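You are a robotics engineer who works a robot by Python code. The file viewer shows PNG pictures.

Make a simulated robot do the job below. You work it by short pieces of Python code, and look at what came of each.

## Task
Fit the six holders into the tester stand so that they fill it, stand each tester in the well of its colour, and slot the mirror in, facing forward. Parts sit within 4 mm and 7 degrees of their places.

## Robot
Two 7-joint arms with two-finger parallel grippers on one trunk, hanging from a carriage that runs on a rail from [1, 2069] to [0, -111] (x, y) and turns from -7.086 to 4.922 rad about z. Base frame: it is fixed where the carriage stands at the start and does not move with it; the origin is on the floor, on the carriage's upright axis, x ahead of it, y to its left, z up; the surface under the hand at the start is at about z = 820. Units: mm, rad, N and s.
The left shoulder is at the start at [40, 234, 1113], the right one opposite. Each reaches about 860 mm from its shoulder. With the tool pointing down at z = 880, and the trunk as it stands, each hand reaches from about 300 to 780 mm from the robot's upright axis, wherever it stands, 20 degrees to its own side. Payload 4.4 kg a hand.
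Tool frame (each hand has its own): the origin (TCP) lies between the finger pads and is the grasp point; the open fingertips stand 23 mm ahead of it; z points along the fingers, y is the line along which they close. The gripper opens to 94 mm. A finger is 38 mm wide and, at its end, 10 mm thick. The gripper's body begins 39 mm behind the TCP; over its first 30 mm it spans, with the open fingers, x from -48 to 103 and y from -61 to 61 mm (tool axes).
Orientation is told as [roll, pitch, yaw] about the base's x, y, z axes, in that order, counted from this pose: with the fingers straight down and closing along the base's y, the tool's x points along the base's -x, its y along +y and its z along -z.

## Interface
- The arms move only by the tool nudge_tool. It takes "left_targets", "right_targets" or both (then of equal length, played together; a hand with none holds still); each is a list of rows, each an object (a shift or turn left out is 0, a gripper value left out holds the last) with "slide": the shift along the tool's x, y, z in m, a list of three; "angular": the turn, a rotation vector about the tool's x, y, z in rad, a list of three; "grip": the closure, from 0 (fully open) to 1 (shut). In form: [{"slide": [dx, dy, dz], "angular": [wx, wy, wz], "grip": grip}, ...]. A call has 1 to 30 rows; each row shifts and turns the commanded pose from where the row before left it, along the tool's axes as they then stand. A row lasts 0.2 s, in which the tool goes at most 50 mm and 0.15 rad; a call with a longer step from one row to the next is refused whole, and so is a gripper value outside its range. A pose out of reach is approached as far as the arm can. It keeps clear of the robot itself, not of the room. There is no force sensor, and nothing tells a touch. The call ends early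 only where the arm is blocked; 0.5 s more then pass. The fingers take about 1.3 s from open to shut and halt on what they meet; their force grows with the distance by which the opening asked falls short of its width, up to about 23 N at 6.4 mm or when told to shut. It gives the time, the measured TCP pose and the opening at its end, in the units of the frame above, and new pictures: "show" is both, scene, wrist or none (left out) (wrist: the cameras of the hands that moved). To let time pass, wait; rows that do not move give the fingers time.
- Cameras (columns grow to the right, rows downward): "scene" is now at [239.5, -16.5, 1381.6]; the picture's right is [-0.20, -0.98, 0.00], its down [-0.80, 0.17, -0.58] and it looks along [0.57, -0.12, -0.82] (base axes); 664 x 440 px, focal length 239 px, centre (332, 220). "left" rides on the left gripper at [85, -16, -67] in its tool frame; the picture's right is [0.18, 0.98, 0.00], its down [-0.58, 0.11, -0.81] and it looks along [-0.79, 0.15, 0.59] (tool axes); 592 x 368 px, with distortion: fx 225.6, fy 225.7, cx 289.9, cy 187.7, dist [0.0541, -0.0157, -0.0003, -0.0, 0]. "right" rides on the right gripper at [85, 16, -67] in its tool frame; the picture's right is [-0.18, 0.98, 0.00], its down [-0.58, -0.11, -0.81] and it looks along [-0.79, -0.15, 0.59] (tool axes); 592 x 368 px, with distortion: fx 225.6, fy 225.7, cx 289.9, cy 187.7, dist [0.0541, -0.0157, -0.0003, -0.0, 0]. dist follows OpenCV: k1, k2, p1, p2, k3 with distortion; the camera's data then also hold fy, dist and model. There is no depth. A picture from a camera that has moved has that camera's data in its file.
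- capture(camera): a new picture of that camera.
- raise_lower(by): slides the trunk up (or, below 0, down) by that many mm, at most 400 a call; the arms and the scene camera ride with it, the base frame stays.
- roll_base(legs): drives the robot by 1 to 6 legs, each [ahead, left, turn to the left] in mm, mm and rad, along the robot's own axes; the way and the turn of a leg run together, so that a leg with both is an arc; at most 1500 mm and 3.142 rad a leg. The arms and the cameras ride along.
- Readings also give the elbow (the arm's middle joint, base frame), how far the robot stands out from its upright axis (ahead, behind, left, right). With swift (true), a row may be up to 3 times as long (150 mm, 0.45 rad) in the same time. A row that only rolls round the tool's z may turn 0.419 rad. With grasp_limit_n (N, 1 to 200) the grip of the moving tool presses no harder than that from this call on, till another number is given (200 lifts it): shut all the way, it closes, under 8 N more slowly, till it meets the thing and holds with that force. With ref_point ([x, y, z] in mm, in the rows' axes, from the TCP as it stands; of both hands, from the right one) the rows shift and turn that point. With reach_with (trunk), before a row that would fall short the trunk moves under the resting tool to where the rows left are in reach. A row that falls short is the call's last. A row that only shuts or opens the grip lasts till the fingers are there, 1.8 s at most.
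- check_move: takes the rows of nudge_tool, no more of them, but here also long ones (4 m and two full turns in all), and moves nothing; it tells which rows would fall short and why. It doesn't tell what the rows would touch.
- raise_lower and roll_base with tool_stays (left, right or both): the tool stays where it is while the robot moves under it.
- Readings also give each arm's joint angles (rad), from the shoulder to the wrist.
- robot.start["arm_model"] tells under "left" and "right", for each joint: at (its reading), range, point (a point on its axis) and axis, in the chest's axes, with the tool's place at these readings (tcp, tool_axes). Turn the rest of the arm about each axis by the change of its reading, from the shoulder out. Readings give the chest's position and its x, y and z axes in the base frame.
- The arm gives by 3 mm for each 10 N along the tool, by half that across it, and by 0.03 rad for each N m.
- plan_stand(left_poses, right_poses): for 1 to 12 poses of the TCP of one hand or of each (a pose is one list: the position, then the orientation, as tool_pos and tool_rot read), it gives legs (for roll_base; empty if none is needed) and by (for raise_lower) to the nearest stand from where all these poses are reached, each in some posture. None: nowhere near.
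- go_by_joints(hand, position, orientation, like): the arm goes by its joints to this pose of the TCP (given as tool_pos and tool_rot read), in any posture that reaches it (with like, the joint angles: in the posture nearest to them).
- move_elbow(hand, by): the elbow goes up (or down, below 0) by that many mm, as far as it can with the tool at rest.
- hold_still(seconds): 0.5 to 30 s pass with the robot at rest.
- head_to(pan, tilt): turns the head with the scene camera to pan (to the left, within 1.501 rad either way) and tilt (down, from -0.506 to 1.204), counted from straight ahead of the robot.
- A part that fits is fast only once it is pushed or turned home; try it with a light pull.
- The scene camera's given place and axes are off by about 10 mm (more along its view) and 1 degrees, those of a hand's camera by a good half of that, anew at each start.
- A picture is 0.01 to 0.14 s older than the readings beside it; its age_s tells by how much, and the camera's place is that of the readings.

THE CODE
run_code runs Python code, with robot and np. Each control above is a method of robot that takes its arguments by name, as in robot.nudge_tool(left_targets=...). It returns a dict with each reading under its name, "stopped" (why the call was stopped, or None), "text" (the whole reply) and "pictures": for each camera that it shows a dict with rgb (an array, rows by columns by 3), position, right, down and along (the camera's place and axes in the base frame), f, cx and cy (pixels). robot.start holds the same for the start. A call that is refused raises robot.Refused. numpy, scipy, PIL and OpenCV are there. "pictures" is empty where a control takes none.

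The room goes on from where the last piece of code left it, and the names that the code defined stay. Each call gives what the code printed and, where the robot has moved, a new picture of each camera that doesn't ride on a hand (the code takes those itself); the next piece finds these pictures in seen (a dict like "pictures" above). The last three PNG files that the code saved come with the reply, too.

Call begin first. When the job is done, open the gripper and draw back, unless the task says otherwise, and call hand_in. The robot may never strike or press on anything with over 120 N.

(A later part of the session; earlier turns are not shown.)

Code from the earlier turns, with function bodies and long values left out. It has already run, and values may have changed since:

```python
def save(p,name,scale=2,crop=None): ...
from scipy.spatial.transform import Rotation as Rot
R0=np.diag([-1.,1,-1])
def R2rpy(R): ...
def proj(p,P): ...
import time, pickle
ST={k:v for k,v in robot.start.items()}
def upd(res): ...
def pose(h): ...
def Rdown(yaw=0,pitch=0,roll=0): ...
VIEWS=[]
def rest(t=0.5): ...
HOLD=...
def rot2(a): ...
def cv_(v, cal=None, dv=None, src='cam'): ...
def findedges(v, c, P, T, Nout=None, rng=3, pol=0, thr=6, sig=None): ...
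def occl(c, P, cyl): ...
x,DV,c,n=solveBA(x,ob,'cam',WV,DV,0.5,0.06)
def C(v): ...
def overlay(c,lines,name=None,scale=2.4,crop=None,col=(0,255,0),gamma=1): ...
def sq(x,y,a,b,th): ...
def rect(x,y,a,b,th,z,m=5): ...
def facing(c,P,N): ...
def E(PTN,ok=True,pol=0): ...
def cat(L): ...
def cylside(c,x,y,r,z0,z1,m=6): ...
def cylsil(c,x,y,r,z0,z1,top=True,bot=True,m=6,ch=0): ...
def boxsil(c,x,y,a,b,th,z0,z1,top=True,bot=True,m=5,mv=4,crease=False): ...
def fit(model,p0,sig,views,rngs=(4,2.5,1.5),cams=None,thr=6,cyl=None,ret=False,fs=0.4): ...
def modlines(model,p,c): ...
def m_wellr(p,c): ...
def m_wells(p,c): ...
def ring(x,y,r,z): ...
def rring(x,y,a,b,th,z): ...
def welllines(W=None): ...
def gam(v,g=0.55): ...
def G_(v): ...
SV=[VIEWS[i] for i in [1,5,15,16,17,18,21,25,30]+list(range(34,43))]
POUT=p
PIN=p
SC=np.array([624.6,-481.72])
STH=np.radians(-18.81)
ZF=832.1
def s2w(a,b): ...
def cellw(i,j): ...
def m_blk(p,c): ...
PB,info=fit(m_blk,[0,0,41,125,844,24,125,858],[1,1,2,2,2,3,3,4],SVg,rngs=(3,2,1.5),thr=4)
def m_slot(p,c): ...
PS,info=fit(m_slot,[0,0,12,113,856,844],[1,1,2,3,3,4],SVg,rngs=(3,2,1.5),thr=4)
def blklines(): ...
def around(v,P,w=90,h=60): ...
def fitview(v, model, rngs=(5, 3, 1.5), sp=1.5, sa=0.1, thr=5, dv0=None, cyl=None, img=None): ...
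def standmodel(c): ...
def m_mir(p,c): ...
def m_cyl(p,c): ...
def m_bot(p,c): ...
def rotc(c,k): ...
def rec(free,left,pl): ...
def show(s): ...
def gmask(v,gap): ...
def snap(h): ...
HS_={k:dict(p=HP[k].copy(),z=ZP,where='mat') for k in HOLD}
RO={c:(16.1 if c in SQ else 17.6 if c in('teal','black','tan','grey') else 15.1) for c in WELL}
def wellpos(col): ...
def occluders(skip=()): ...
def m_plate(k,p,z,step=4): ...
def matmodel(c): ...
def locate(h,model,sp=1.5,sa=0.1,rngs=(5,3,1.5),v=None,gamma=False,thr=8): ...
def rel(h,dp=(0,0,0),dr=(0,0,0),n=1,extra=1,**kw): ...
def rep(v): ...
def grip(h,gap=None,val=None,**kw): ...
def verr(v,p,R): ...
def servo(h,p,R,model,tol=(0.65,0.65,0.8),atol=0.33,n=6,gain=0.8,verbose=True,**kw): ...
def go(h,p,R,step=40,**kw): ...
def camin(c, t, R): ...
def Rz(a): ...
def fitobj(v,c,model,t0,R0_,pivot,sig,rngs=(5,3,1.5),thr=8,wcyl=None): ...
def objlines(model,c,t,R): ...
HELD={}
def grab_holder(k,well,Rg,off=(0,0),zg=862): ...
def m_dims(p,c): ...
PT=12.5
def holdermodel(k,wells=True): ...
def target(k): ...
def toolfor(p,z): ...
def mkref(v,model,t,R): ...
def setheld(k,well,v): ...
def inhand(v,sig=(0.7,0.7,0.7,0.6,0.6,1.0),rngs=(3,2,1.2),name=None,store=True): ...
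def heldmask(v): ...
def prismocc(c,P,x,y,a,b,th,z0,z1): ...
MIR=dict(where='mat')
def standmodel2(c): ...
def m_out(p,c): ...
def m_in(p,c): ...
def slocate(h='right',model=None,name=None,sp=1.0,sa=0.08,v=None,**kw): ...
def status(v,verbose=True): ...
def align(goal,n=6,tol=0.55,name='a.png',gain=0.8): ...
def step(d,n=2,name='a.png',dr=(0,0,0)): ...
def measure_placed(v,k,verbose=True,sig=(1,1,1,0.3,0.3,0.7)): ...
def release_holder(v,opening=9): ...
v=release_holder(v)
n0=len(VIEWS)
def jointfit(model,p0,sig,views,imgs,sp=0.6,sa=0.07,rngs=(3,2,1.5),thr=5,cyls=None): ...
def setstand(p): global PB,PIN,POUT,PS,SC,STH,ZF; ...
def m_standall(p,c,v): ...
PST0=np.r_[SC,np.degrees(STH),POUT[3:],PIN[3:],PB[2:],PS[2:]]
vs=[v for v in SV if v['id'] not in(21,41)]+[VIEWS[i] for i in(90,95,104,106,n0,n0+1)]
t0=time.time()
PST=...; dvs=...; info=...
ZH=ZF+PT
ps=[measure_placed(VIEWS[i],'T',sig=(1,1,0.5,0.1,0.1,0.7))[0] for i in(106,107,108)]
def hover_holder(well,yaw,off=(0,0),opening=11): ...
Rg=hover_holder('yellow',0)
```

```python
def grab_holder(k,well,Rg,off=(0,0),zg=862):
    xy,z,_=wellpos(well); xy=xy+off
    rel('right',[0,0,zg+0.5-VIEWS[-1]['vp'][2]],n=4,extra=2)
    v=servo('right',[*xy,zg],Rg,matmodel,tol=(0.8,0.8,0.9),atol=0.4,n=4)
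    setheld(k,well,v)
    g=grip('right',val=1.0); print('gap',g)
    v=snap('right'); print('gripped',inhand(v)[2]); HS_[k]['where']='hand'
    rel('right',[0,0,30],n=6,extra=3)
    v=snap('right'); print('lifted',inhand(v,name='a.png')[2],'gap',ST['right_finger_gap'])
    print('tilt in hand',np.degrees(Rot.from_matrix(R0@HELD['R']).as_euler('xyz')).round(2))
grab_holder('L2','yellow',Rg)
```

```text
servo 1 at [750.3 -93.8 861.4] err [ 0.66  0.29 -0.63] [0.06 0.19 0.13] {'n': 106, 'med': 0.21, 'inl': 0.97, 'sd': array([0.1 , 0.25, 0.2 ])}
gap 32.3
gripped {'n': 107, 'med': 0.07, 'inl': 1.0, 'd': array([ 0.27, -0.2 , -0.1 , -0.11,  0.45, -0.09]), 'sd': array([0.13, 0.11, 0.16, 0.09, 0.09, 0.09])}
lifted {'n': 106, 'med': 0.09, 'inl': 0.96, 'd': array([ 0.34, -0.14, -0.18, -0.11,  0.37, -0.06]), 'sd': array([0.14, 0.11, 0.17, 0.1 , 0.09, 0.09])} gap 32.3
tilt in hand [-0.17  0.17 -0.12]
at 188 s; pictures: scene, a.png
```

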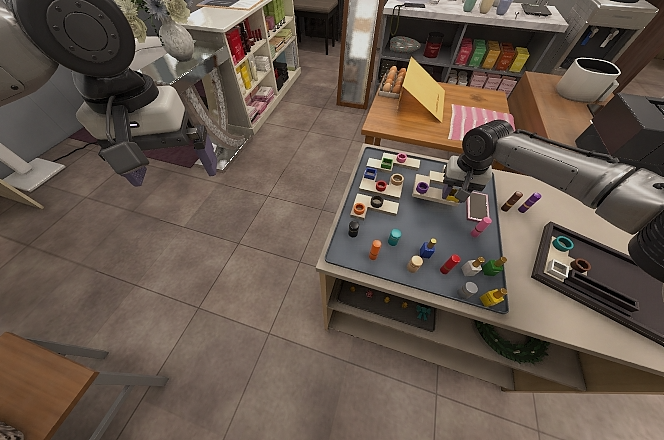

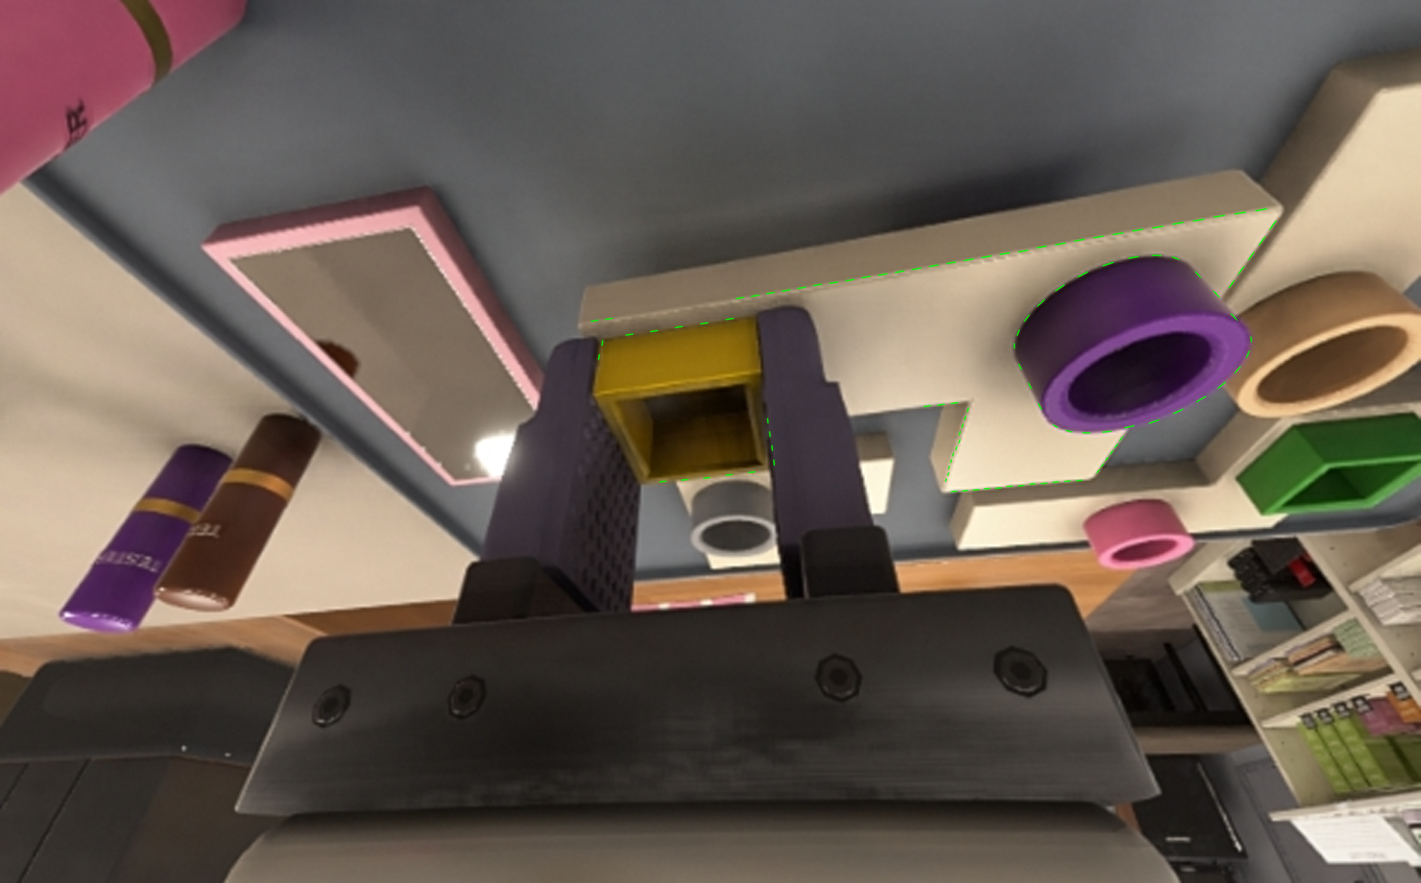

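```python
def align(goal,n=4,tol=0.6,name='a.png',gains=(1,0.6,0.45,0.4,0.35,0.35,0.35),atol=0.36):
    for i in range(n+1):
        v=slocate(name=name); e,a=status(v); d=e-goal
        if v['info'].get('inl',0)<0.6: print('poor fit'); break
        if (np.abs(d[:2]).max()<tol and abs(d[2])<1.2 and np.abs(a).max()<atol) or i==n: break
        g=gains[i]; da=-a*g*(np.abs(a)>0.25); dd=-d*g
        cen=np.r_[np.mean(HOLD[HELD['k']]['cells'],0)*42,0]; arm=v['vR']@(HELD['R']@cen+HELD['t'])
        dw=Rz(STH)@da
        rel('right',Rz(STH)@dd-np.cross(np.radians(dw),arm),dw,n=max(1,int(np.linalg.norm(d)/8)+1),extra=2)
    return v
def carry(k,zc=985):
    p,R=pose('right'); go('right',[p[0],p[1],zc],R,step=25)
    pt,Rt=toolfor(target(k),ZH); print(pt,np.degrees(R2rpy(Rt)))
    go('right',[pt[0],pt[1],zc],Rt,step=25); print(ST['right_joint angles'],ST['right_elbow'])
    go('right',pt+[0,0,45],Rt,step=15)
carry('L2')
v=align(np.array([0.3,-1.0,35]),tol=0.8,n=3)
```

```text
right at [749.1 -91.5 987.7] err [-1.2  3.3  2.7] [0. 0. 0.] gap 32.3
[ 524.966 -580.238  869.235] [  0.171  -0.173 -18.677]
right at [ 521.9 -583.1  983. ] err [-3.1 -2.9 -2. ] [-0.23  0.02  0.11] gap 32.3
[1.787, 2.053, -1.583, 1.553, 1.463, -1.747, 0.337] [200.8, -555.9, 1091.1]
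right at [ 526.4 -579.2  913.2] err [ 1.4  1.  -1. ] [0.13 0.38 0.06] gap 32.3
115 holder off (a,b,z) [ 1.47  1.36 44.76] rot [-0.04  0.34 -0.04] | hand d [ 0.19 -0.26  0.07 -0.18  0.47 -0.11] 0.99 | dv [-0.23 -0.26  0.45  0.03 -0.13 -0.  ] {'n': 114, 'med': 0.12, 'inl': 0.96, 'sd': array([0.09, 0.2 , 0.22])}
116 holder off (a,b,z) [ 0.18 -1.04 35.36] rot [ 0.24 -0.12 -0.04] | hand d [ 0.2  -0.26  0.05 -0.16  0.44 -0.09] 0.99 | dv [-0.91 -0.67 -0.23  0.01 -0.13  0.04] {'n': 123, 'med': 0.12, 'inl': 0.97, 'sd': array([0.08, 0.19, 0.16])}
at 197 s; pictures: scene, a.png
```

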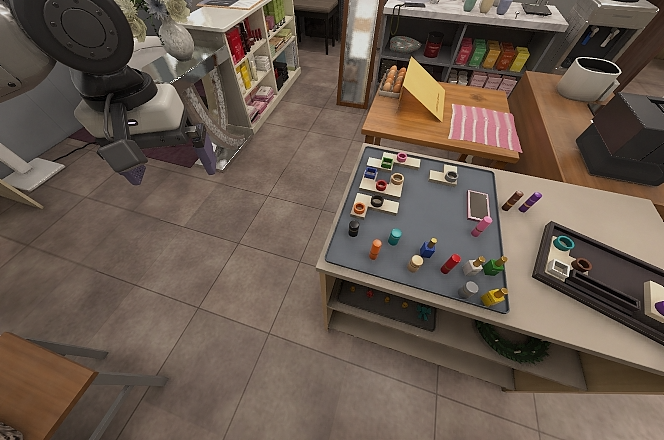

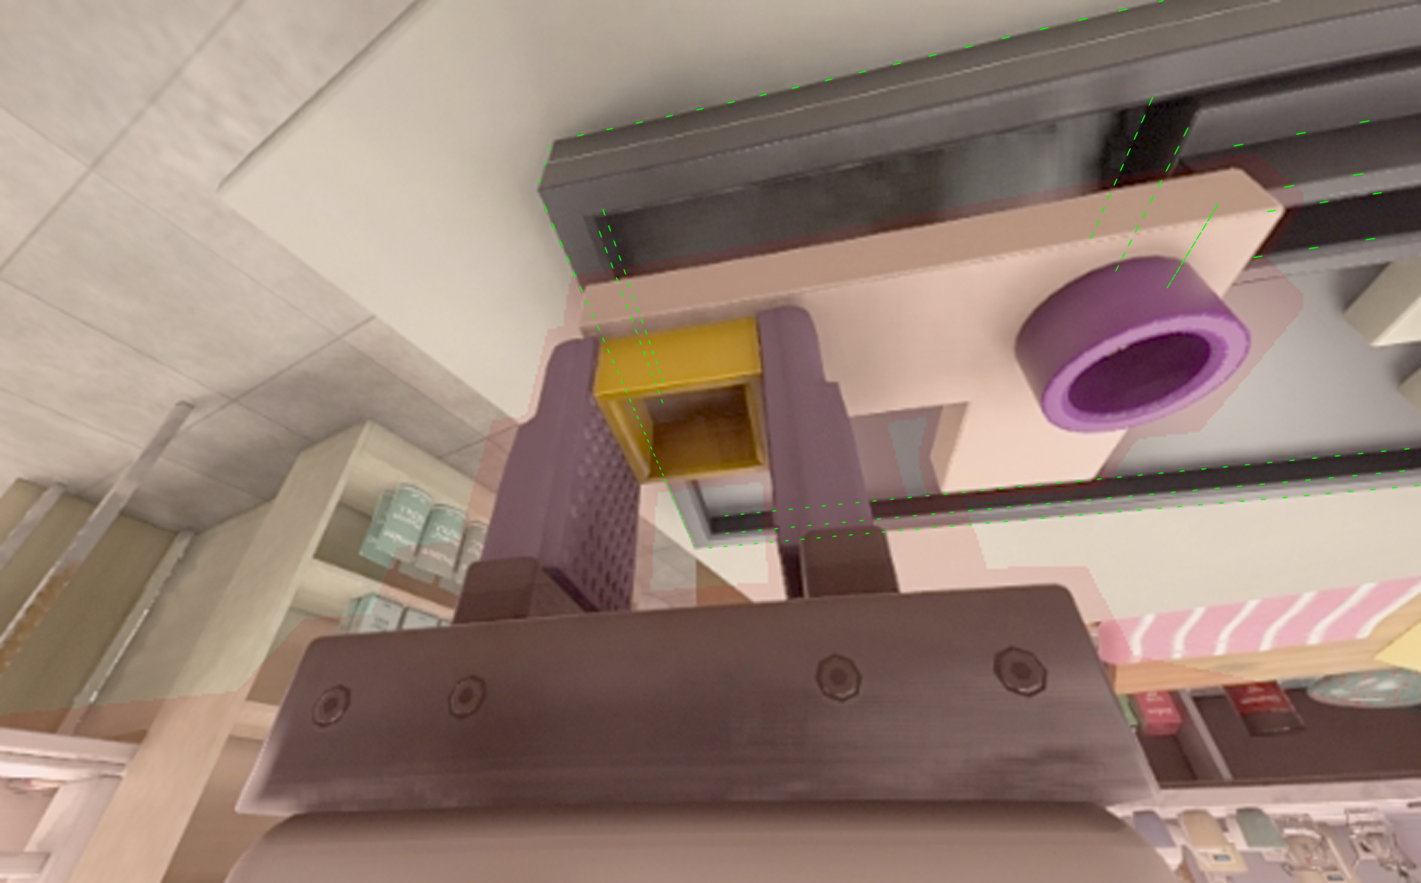

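```python
def descend(goal,zs,gain=0.5):
    v=VIEWS[-1]
    for z in zs:
        d=np.r_[(np.array(goal)-v['e'][:2])*gain,z-v['e'][2]]; d[2]=max(d[2],-6)
        t_prev=HELD['R'].copy()
        v=step(d)
        slip=np.degrees(Rot.from_matrix(HELD['R']@t_prev.T).magnitude())
        if v['e'][2]>z+1.8 or slip>0.6: print('touch? z',v['e'][2],'slip',slip); return v,False
    return v,True
rel('right',[0,0,-18],n=4,extra=2)
v=align(np.array([0.3,-0.4,17.5]),n=3)
v,ok=descend([0.2,-0.4],[13,9.5,6,3])
```

```text
117 holder off (a,b,z) [ 0.5  -0.18 17.18] rot [ 0.22 -0.01 -0.04] | hand d [ 0.12 -0.28  0.08 -0.15  0.48 -0.11] 1.0 | dv [-0.84  0.12  0.3   0.01 -0.04  0.07] {'n': 118, 'med': 0.09, 'inl': 0.97, 'sd': array([0.07, 0.21, 0.25])}
118 holder off (a,b,z) [ 1.41 -0.89 14.16] rot [ 0.24 -0.09 -0.04] | hand d [ 0.1  -0.28  0.1  -0.16  0.47 -0.12] 1.0 | dv [ 0.97 -0.47  0.22  0.02 -0.16  0.04] {'n': 116, 'med': 0.09, 'inl': 0.99, 'sd': array([0.07, 0.18, 0.17])}
119 holder off (a,b,z) [ 1.36 -0.87  9.33] rot [ 0.2  -0.03 -0.07] | hand d [ 0.06 -0.28  0.16 -0.18  0.49 -0.13] 1.0 | dv [-0.95 -0.6  -0.18  0.   -0.1   0.05] {'n': 108, 'med': 0.08, 'inl': 0.97, 'sd': array([0.06, 0.19, 0.17])}
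120 holder off (a,b,z) [ 0.45 -0.25  4.89] rot [ 0.26 -0.09 -0.03] | hand d [ 0.13 -0.27  0.1  -0.18  0.46 -0.11] 1.0 | dv [-0.35 -0.22 -0.44  0.02 -0.12  0.05] {'n': 106, 'med': 0.09, 'inl': 0.97, 'sd': array([0.06, 0.17, 0.1 ])}
121 holder off (a,b,z) [ 0.7  -0.47  2.85] rot [ 0.24 -0.12  0.03] | hand d [ 0.15 -0.27  0.14 -0.21  0.47 -0.1 ] 1.0 | dv [ 0.16 -0.77 -0.96 -0.   -0.1  -0.01] {'n': 103, 'med': 0.09, 'inl': 0.98, 'sd': array([0.06, 0.18, 0.1 ])}
at 202 s; pictures: scene, a.png
```

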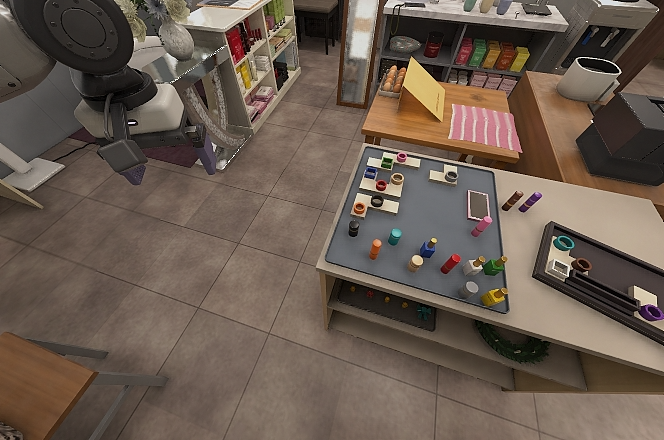

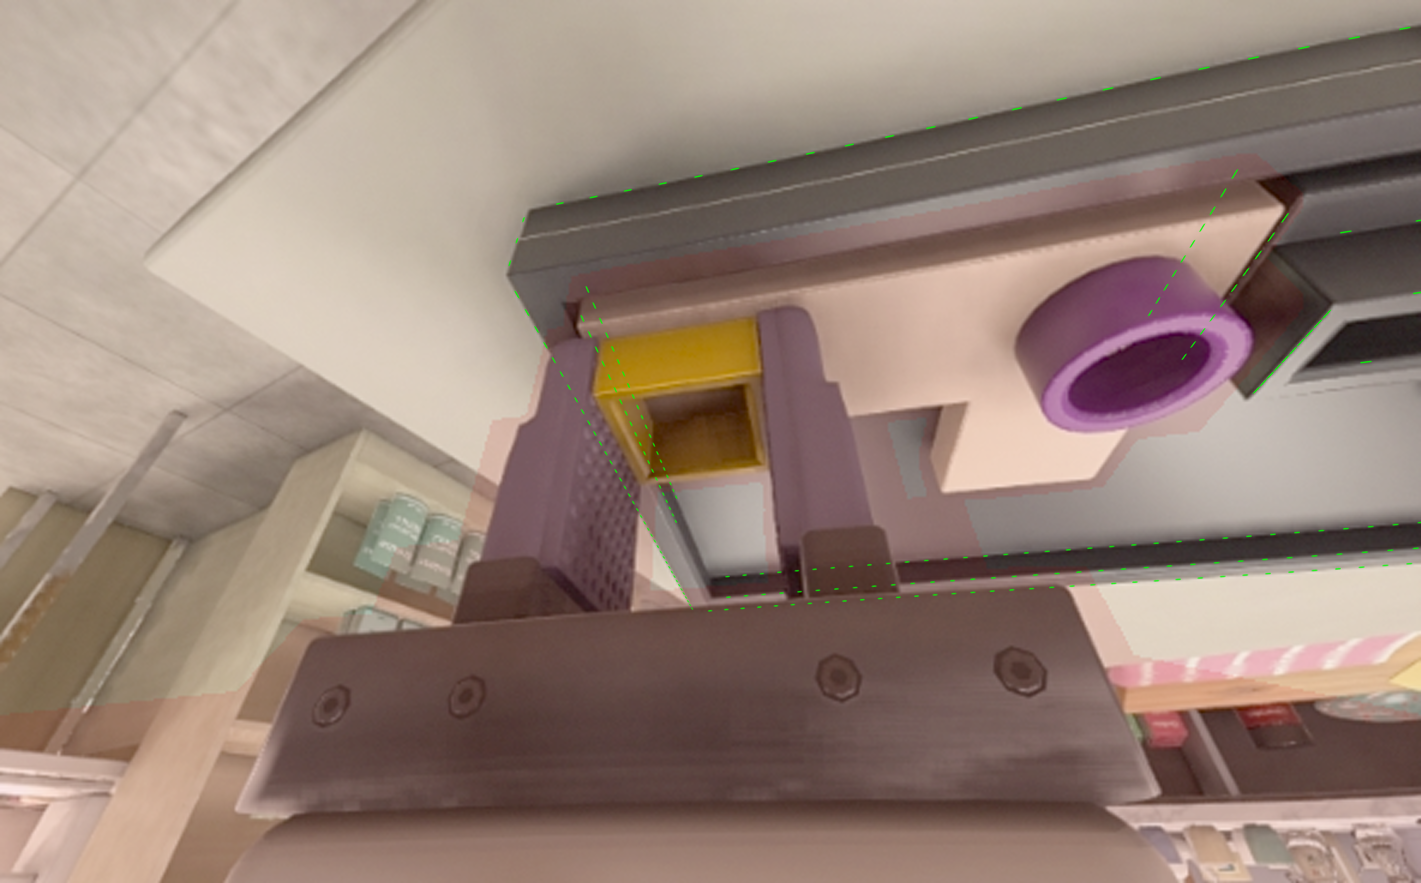

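```python
def settle(goal,tol=0.45,n=5,z=0.3):
    v=VIEWS[-1]
    for i in range(n):
        d=np.r_[goal,z]-v['e']
        if np.abs(d[:2]).max()<tol and d[2]>-0.6: break
        g=[0.9,0.6,0.5,0.5,0.5,0.5][i]
        v=step(np.r_[d[:2]*g,np.clip(d[2],-3,0)*(1 if i==0 else 0.7)],n=1 if i else 2)
    return v
v=settle([-0.4,-0.2])
v=release_holder(v)
```

```text
122 holder off (a,b,z) [-0.67  0.07  0.94] rot [ 0.3  -0.12 -0.09] | hand d [ 0.2  -0.25  0.1  -0.18  0.48 -0.09] 1.0 | dv [ 1.04 -0.55 -0.61  0.03 -0.14 -0.01] {'n': 105, 'med': 0.09, 'inl': 0.98, 'sd': array([0.06, 0.18, 0.1 ])}
123 holder off (a,b,z) [-0.58  0.03  0.42] rot [ 0.23 -0.11 -0.03] | hand d [ 0.2  -0.24  0.05 -0.16  0.48 -0.09] 1.0 | dv [ 1.06 -0.51 -0.7   0.02 -0.15 -0.01] {'n': 105, 'med': 0.08, 'inl': 0.98, 'sd': array([0.06, 0.18, 0.1 ])}
open 41.4
124 vis [ 524.69 -578.7   930.02] [  0.39  -0.4  -18.67] read-vis [ 1.5  0.8 -0.1] dv [-0.38  0.49  1.2   0.07  0.02 -0.02] {'n': 179, 'med': 0.08, 'inl': 0.97, 'sd': array([0.09, 0.16, 0.14])}
  T in stand: off [0.36 0.28 0.52] rot [ 0.08 -0.09  0.49] {'n': 43, 'med': 0.16, 'inl': 0.88}
  L2 in stand: off [-0.62 -0.13  0.82] rot [0.   0.03 0.22] {'n': 138, 'med': 0.11, 'inl': 0.99}
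at 208 s; pictures: scene, a.png
```

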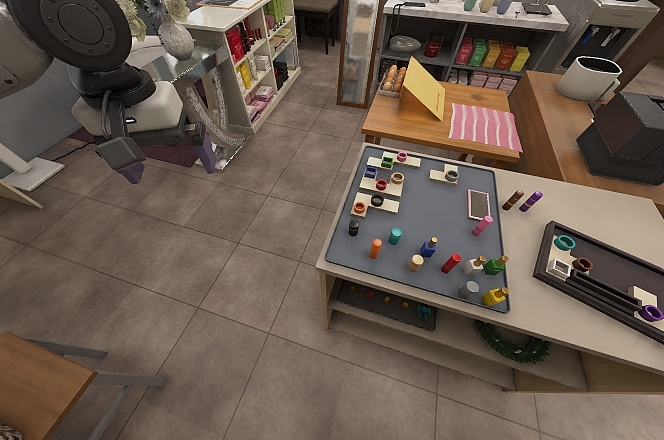

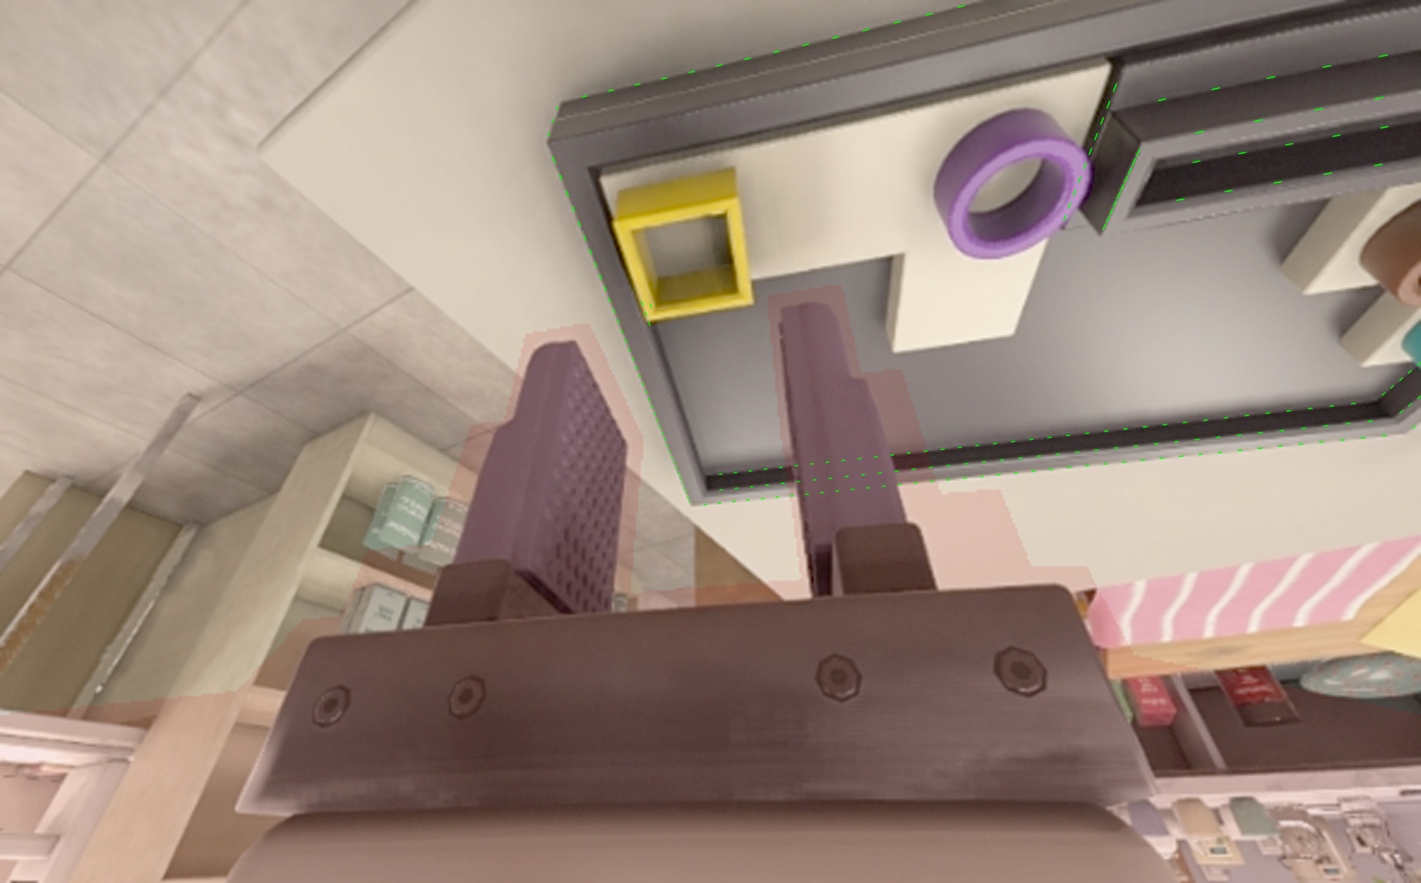

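```python
ZH=844.8
for q in('T','L2'): HS_[q]['z']=ZH
HS_['L2']['p']=measure_placed(v,'L2',sig=(1,1,0.5,0.1,0.1,0.7))[0]
def base_to(y,th):
    x0,y0,h0=ST['robot x, y, heading']; legs=[]
    if abs(y-y0)>8: legs.append([(y-y0)*np.sin(h0),(y-y0)*np.cos(h0),0])
    if abs(np.radians(th)-h0)>0.02: legs.append([0,0,np.radians(th)-h0])
    if not legs: return
    res=upd(robot.roll_base(legs=[[float(a) for a in l] for l in legs])); rest(0.5)
    print('base',ST['robot x, y, heading'],[l for l in res['text'].split('\n') if 'cut' in l or 'bump' in l],'R',ST['right_tool_pos'],'L',ST['left_tool_pos'],ST['left_elbow'])
p,R=pose('right'); go('right',[p[0],p[1],985],R)
go('right',[700,-250,985],Rdown(-20))
base_to(100,50)
Rg=hover_holder('green',0)
```

```text
L2 in stand: off [-0.61 -0.13  0.33] rot [0.   0.01 0.22] {'n': 138, 'med': 0.11, 'inl': 0.99}
right at [ 524.2 -579.6  984.6] err [-2.  -1.7 -0.4] [0.15 0.07 0.  ] gap 41.3
right at [ 697.9 -254.1  985.3] err [-2.1 -4.1  0.3] [-0.08 -0.22 -0.4 ] gap 41.3
base [-0.3, 96.5, 0.863] [] R [741.4, 95.9, 986.4] L [253.7, 618.5, 1139.0] [-69.5, 621.5, 1251.3]
right at [853.7 105.4 954.4] err [-1.   1.2 -5.6] [ 0.11  0.29 -0.11] gap 41.3
43.2
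right at [854.4 102.7 898.1] err [-0.3 -1.5  3.1] [ 0.11 -0.   -0.11] gap 43.2
servo 1 at [854.8 104.5 896.2] err [0.12 0.35 1.2 ] [ 0.12  0.05 -0.17] {'n': 120, 'med': 0.08, 'inl': 1.0, 'sd': array([0.15, 0.16, 0.17])}
[1.468, 1.056, -1.578, 0.834, 1.599, -1.466, 0.642] [-0.3, 96.6, 0.863]
at 220 s; pictures: scene, a.png
```

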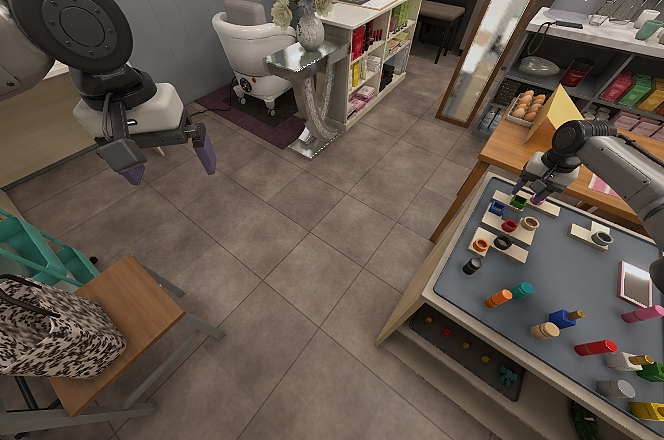

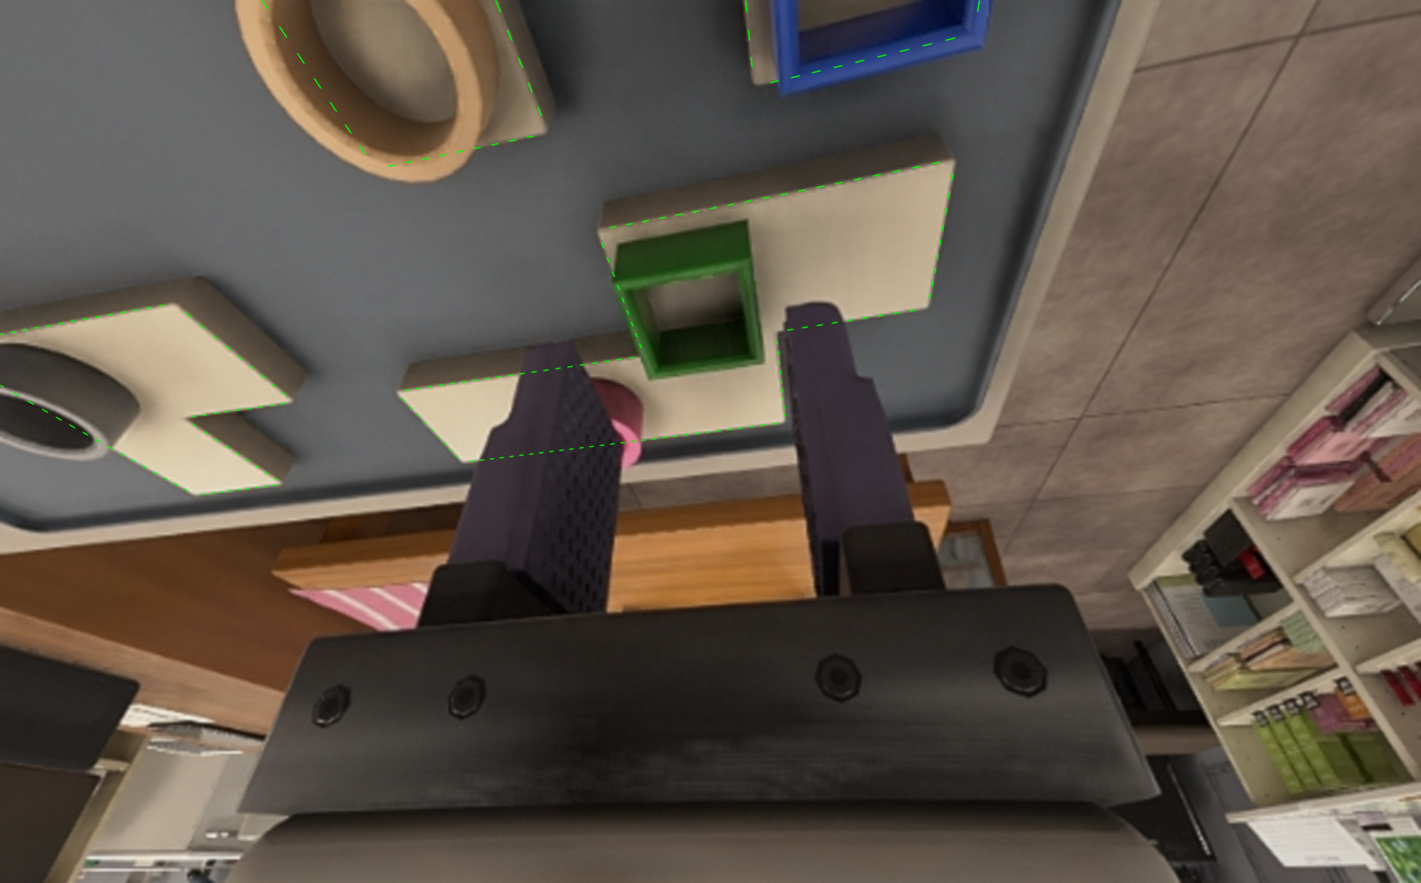

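```python
grab_holder('N','green',Rg)
```

```text
servo 2 at [855.1 104.5 862.6] err [0.39 0.35 0.56] [ 0.14  0.13 -0.17] {'n': 108, 'med': 0.13, 'inl': 0.99, 'sd': array([0.12, 0.11, 0.12])}
gap 32.3
gripped {'n': 75, 'med': 0.02, 'inl': 1.0, 'd': array([ 0.03, -0.26, -0.06, -0.02, -0.02, -0.03]), 'sd': array([0.18, 0.19, 0.22, 0.13, 0.14, 0.12])}
lifted {'n': 75, 'med': 0.07, 'inl': 1.0, 'd': array([-0.18, -0.28,  0.1 , -0.01,  0.05,  0.06]), 'sd': array([0.19, 0.19, 0.22, 0.13, 0.14, 0.13])} gap 32.3
tilt in hand [-0.15 -0.08  0.23]
at 226 s; pictures: scene, a.png
```

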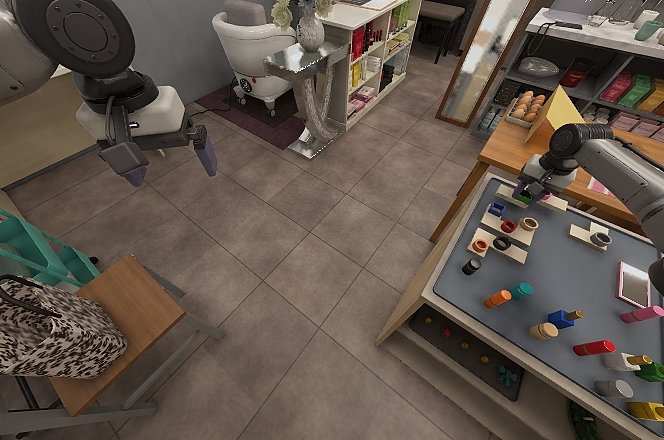

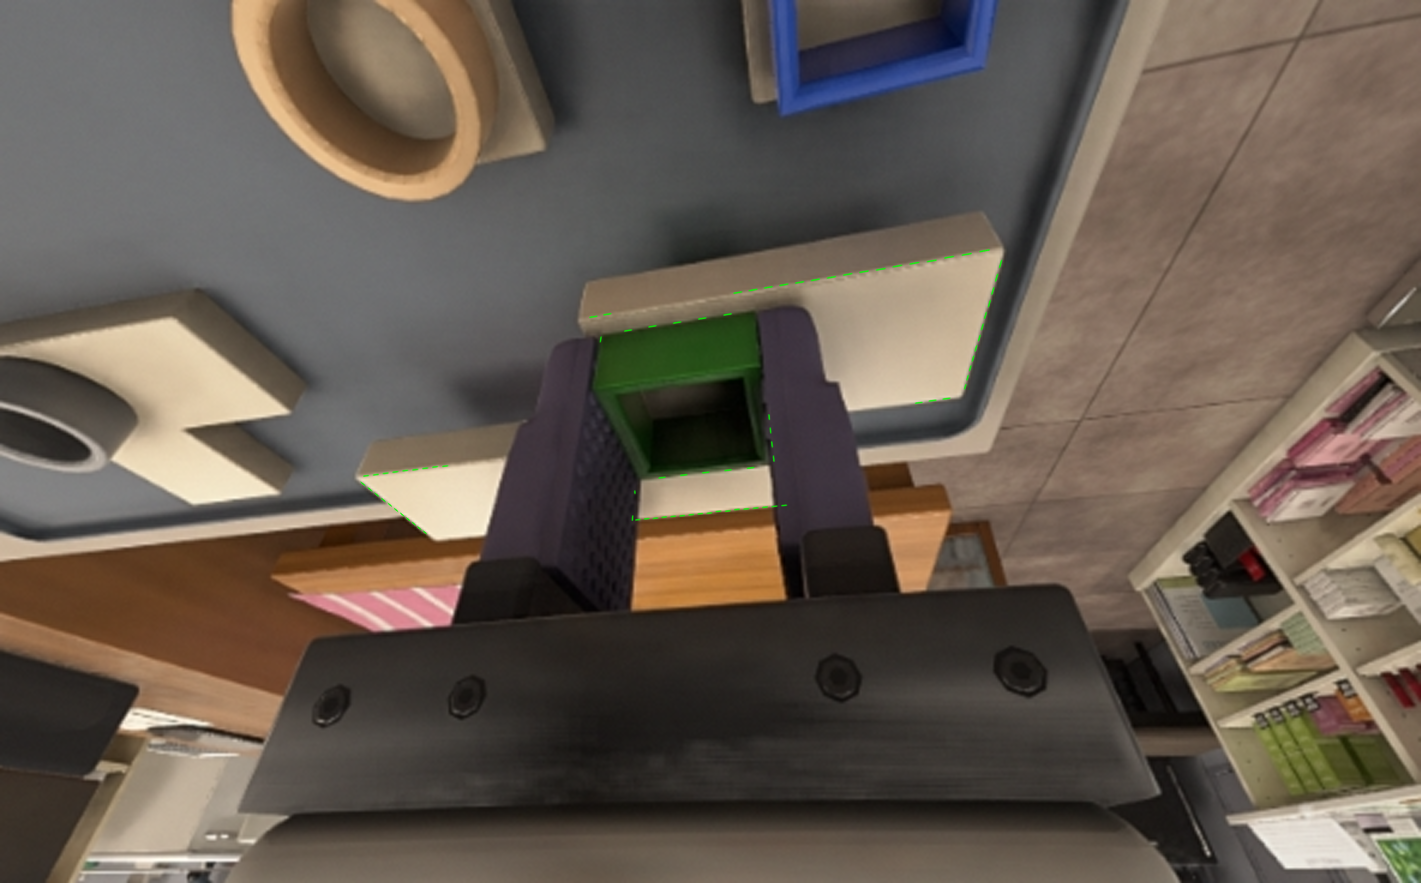

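```python
def placedmodel(c):
    L=[]; bx,by=s2w(-63,42); blk=[(bx,by,42,126,STH,ZF-1,847.2),(bx,by,25,126,STH,846,864)]+([(bx,by,14,114,STH,846,908)] if MIR['where']=='stand' else [])
    for k,H in HS_.items():
        if H['where']!='stand': continue
        t=np.r_[H['p'][:2],H['z']];R=Rz(H['p'][2]); co=camin(c,t,R)
        P,T,N,ok,pol=m_plate(k,np.zeros(3),0,4); f=facing(co,P,N); P=P@R.T+t
        o=ok&((f<-0.03)|(f>0.15))
        for b in blk: o=o&~prismocc(c,P,*b)
        L.append((P,T@R.T,N@R.T,o,pol))
    return L
def fullmodel(c): return standmodel2(c)+placedmodel(c)
_sl=slocate
def slocate(h='right',model=None,**kw): return _sl(h,model or fullmodel,**kw)
p,R=pose('right'); go('right',[p[0],p[1],950],R,step=25); go('right',[760,60,985],R,step=25)
base_to(0,30)
carry('N')
v=align(np.array([0.8,0,35]),tol=0.8,n=3)
```

```text
right at [853.  103.2 951.8] err [-0.2 -1.4  1.8] [-0.11 -0.11 -0.11] gap 32.3
right at [761.1  57.9 986.6] err [ 1.1 -2.1  1.6] [ 0.   -0.23  0.46] gap 32.3
base [-0.2, 5.3, 0.521] [] R [702.8, -294.7, 988.3] L [415.4, 406.4, 1138.7] [112.2, 523.2, 1249.6]
right at [ 703.1 -294.   984.3] err [ 0.3  0.7 -0.7] [0. 0. 0.] gap 32.3
[ 605.708 -474.392  870.618] [  0.153   0.08  -19.024]
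right at [ 602.6 -474.6  986.9] err [-3.1 -0.2  1.9] [-0.05 -0.19  0.  ] gap 32.3
[1.545, 1.813, -1.457, 1.566, 1.578, -1.655, 0.602] [283.7, -532.0, 1120.9]
right at [ 606.9 -472.8  914.6] err [ 1.2  1.6 -1. ] [-0.12 -0.04  0.  ] gap 32.3
132 holder off (a,b,z) [ 1.58  1.82 43.08] rot [ 0.01 -0.02  0.01] | hand d [-0.17 -0.33  0.12  0.    0.14  0.11] 0.97 | dv [-0.14 -0.6  -0.15 -0.02  0.04 -0.03] {'n': 211, 'med': 0.13, 'inl': 0.99, 'sd': array([0.08, 0.08, 0.09])}
133 holder off (a,b,z) [ 1.06  0.42 35.05] rot [-0.01 -0.02 -0.05] | hand d [-0.11 -0.28  0.05 -0.02  0.11  0.05] 0.99 | dv [-0.28 -1.07 -0.47  0.08  0.02 -0.07] {'n': 203, 'med': 0.13, 'inl': 0.99, 'sd': array([0.07, 0.08, 0.08])}
at 239 s; pictures: scene, a.png
```

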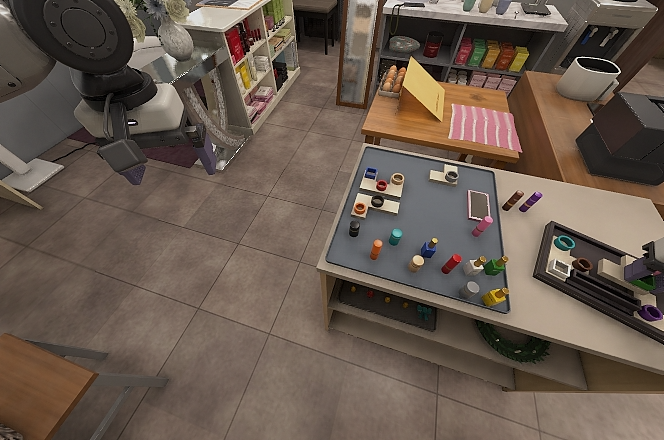

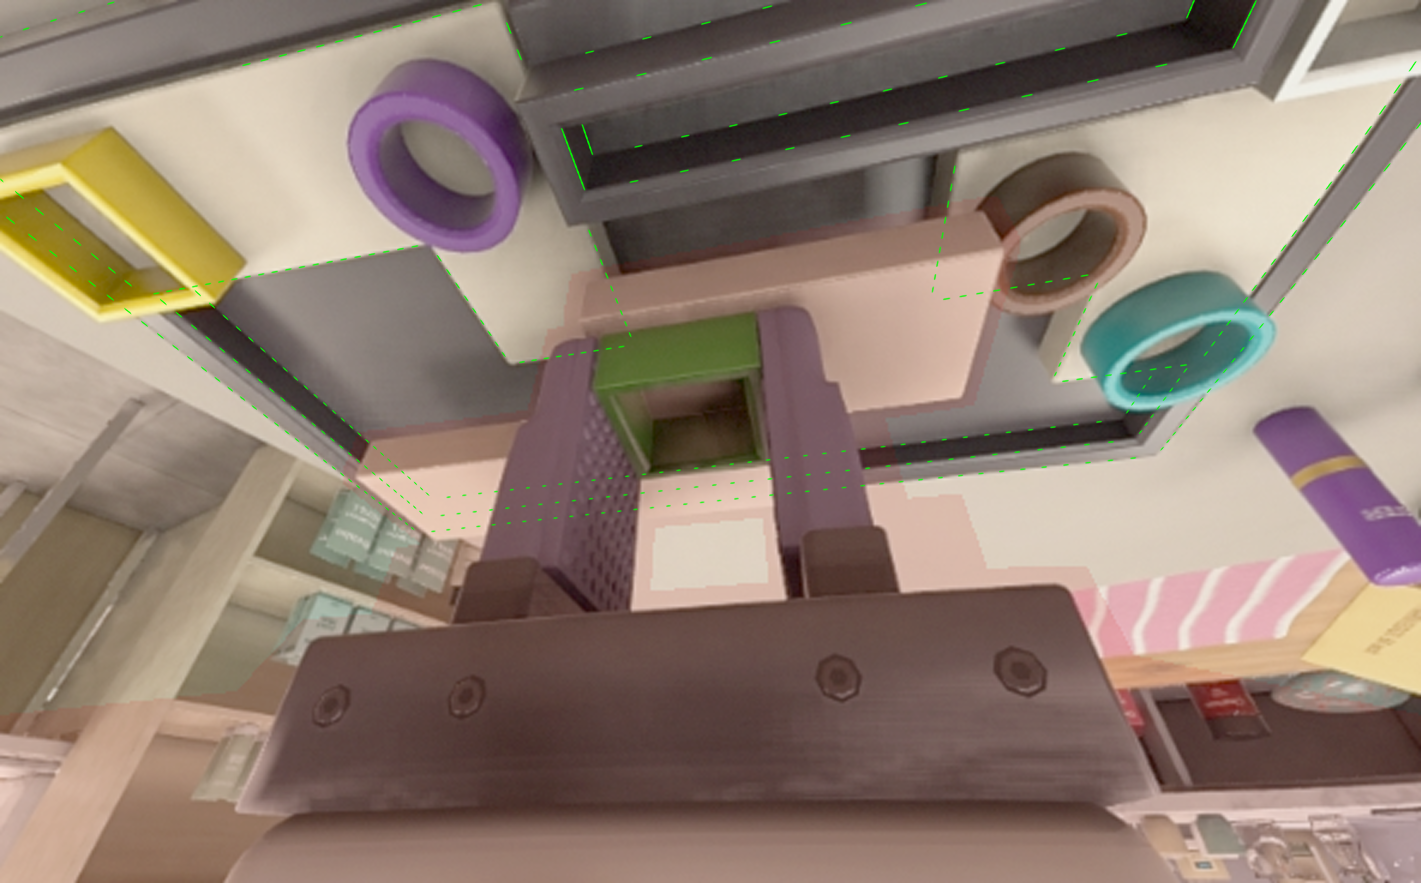

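```python
rel('right',Rz(STH)@[0,-0.3,-18],n=4,extra=2)
v=align(np.array([0.8,0,17]),n=3)
v,ok=descend([0.6,0],[13.5,10,6.5,3],gain=0.4)
```

```text
134 holder off (a,b,z) [ 1.07 -0.62 16.87] rot [-0.06 -0.14 -0.19] | hand d [ 0.01 -0.23 -0.04 -0.06 -0.05 -0.1 ] 1.0 | dv [-0.53 -0.39 -0.06  0.06  0.04 -0.08] {'n': 223, 'med': 0.13, 'inl': 0.98, 'sd': array([0.05, 0.07, 0.06])}
135 holder off (a,b,z) [ 1.61  0.02 17.48] rot [-0.06 -0.14 -0.21] | hand d [-0.01 -0.21 -0.03 -0.06 -0.05 -0.1 ] 1.0 | dv [ 0.52  0.02 -1.07  0.06  0.   -0.06] {'n': 222, 'med': 0.14, 'inl': 0.97, 'sd': array([0.05, 0.07, 0.06])}
136 holder off (a,b,z) [ 1.55  0.14 17.08] rot [-0.04 -0.16 -0.19] | hand d [-0.   -0.23 -0.03 -0.06 -0.05 -0.09] 1.0 | dv [ 0.55 -0.06 -1.08  0.06 -0.01 -0.06] {'n': 223, 'med': 0.12, 'inl': 0.97, 'sd': array([0.05, 0.07, 0.06])}
137 holder off (a,b,z) [ 1.52  0.09 17.11] rot [-0.05 -0.14 -0.19] | hand d [-0.01 -0.22 -0.03 -0.06 -0.05 -0.09] 1.0 | dv [ 0.53  0.01 -1.04  0.06 -0.   -0.07] {'n': 222, 'med': 0.12, 'inl': 0.96, 'sd': array([0.05, 0.07, 0.06])}
138 holder off (a,b,z) [ 0.16  0.25 13.43] rot [-0.07 -0.17 -0.32] | hand d [ 0.22 -0.14 -0.19 -0.1  -0.07 -0.22] 1.0 | dv [-0.52  0.01 -0.41 -0.04  0.   -0.08] {'n': 235, 'med': 0.13, 'inl': 0.96, 'sd': array([0.05, 0.07, 0.06])}
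139 holder off (a,b,z) [ 0.47 -0.33 10.29] rot [-0.11 -0.17 -0.36] | hand d [ 0.34 -0.16 -0.26 -0.12 -0.07 -0.26] 0.97 | dv [-0.49  0.17 -0.58  0.08 -0.01 -0.14] {'n': 239, 'med': 0.12, 'inl': 0.97, 'sd': array([0.05, 0.07, 0.06])}
140 holder off (a,b,z) [ 0.17 -0.28  6.01] rot [-0.07 -0.09 -0.28] | hand d [ 0.32 -0.28 -0.23 -0.09  0.   -0.19] 0.99 | dv [ 0.57 -0.06  0.06  0.08 -0.07 -0.04] {'n': 227, 'med': 0.13, 'inl': 0.98, 'sd': array([0.05, 0.07, 0.06])}
141 holder off (a,b,z) [-0.02 -0.56  3.11] rot [-0.02 -0.07 -0.17] | hand d [ 0.13 -0.29 -0.08 -0.04  0.04 -0.09] 1.0 | dv [-0.39  0.53 -0.17  0.05 -0.05  0.  ] {'n': 217, 'med': 0.12, 'inl': 0.96, 'sd': array([0.05, 0.06, 0.06])}
at 247 s; pictures: scene, a.png
```

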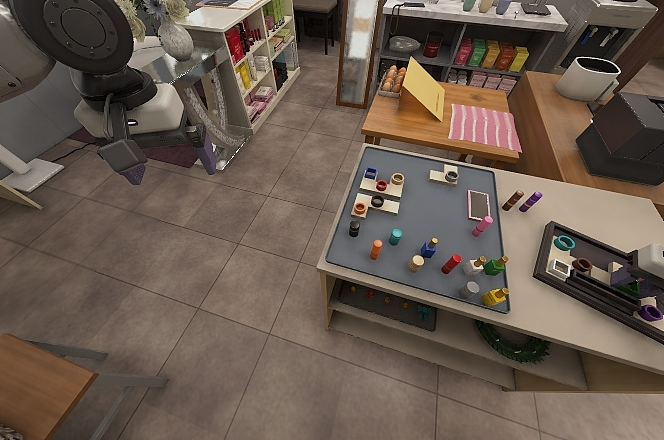

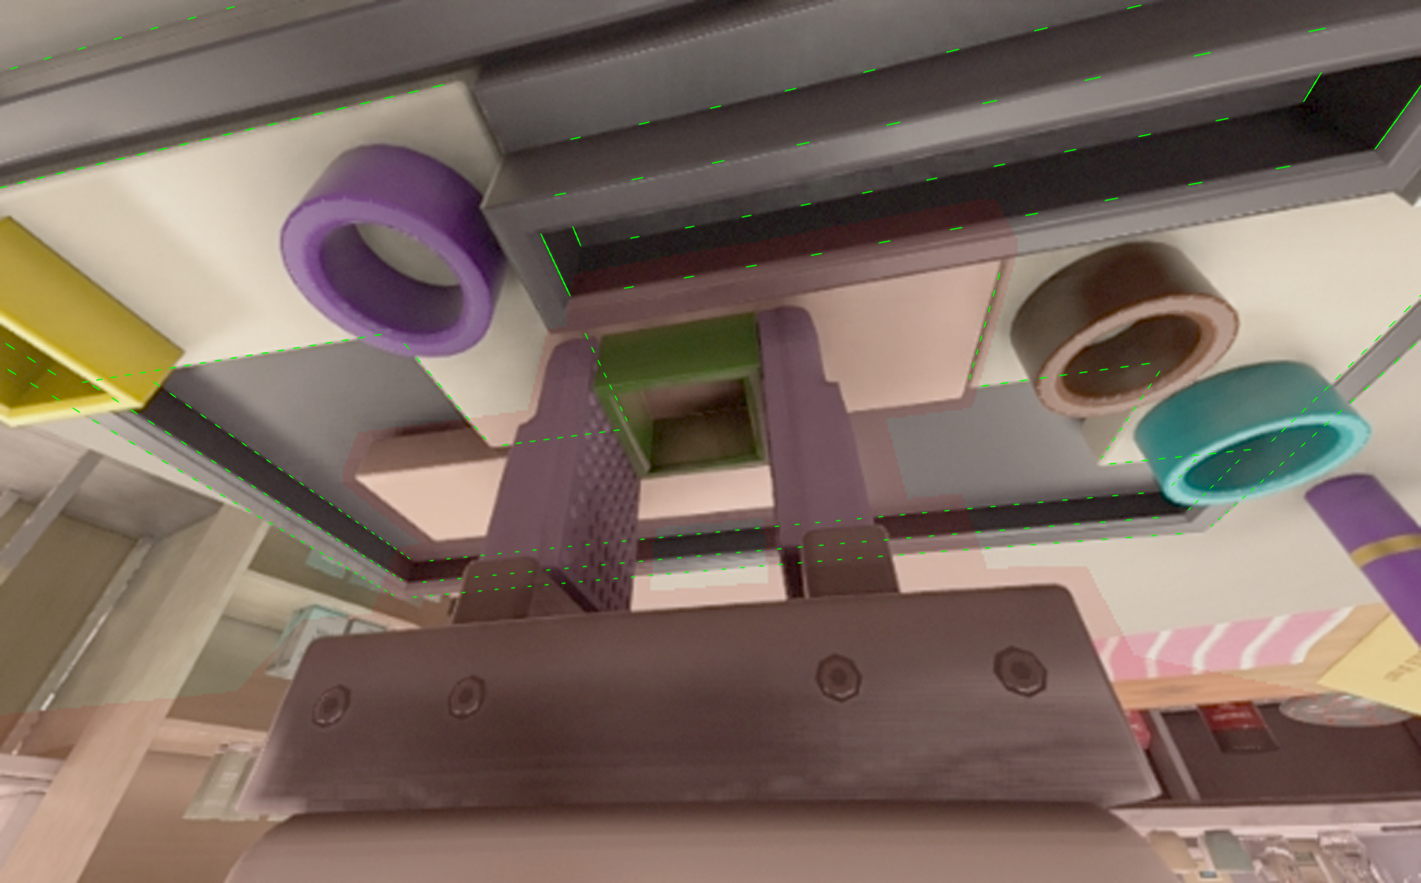

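```python
v=settle([-0.1,0.1],tol=0.5)
v=release_holder(v)
HS_['N']['p']=measure_placed(v,'N',sig=(1,1,0.5,0.1,0.1,0.7))[0]
save(v,'b.png',2)
Rg=hover_holder('red',-90)
```

```text
142 holder off (a,b,z) [0.39 0.35 0.4 ] rot [ 0.06 -0.18  0.2 ] | hand d [-0.51 -0.54  0.25  0.13 -0.01  0.27] 0.98 | dv [-0.55 -0.48  1.05  0.04 -0.03 -0.07] {'n': 211, 'med': 0.13, 'inl': 0.98, 'sd': array([0.05, 0.06, 0.07])}
open 41.0
143 vis [ 604.39 -472.32  932.23] [  0.07  -0.06 -19.06] read-vis [-0.1 -0.3  0.3] dv [ 0.    0.61  0.03  0.03 -0.05 -0.04] {'n': 332, 'med': 0.15, 'inl': 0.97, 'sd': array([0.09, 0.1 , 0.09])}
  T in stand: off [ 0.66  0.29 -0.33] rot [0.15 0.02 0.26] {'n': 118, 'med': 0.18, 'inl': 0.94}
  L2 in stand: off [-0.61 -0.17 -0.03] rot [0.13 0.01 0.08] {'n': 107, 'med': 0.13, 'inl': 0.93}
  N in stand: off [ 1.08  0.19 -0.25] rot [-0.16  0.01 -0.23] {'n': 137, 'med': 0.09, 'inl': 0.99}
  N in stand: off [ 1.05  0.18 -0.2 ] rot [-0.09  0.   -0.19] {'n': 137, 'med': 0.1, 'inl': 0.99}
right at [ 607.4 -474.9  965. ] err [ 3.1 -2.3  0. ] [ 0.11 -0.04 -0.  ] gap 41.0
right at [750.  101.4 965. ] err [ 0.4 -1.7  5. ] [0.23 0.46 0.05] gap 41.0
41.0
right at [751.2 105.6 890.2] err [ 1.6  2.5 -4.8] [-0.   -0.23 -0.24] gap 41.0
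servo 1 at [749.6 103.6 895.1] err [0.01 0.45 0.1 ] [-0.14  0.2  -0.22] {'n': 128, 'med': 0.1, 'inl': 1.0, 'sd': array([0.14, 0.13, 0.19])}
[1.436, 0.461, -1.447, 0.84, 1.44, -1.541, 2.466] [-0.2, 5.3, 0.521]
at 259 s; pictures: scene, b.png, a.png
```

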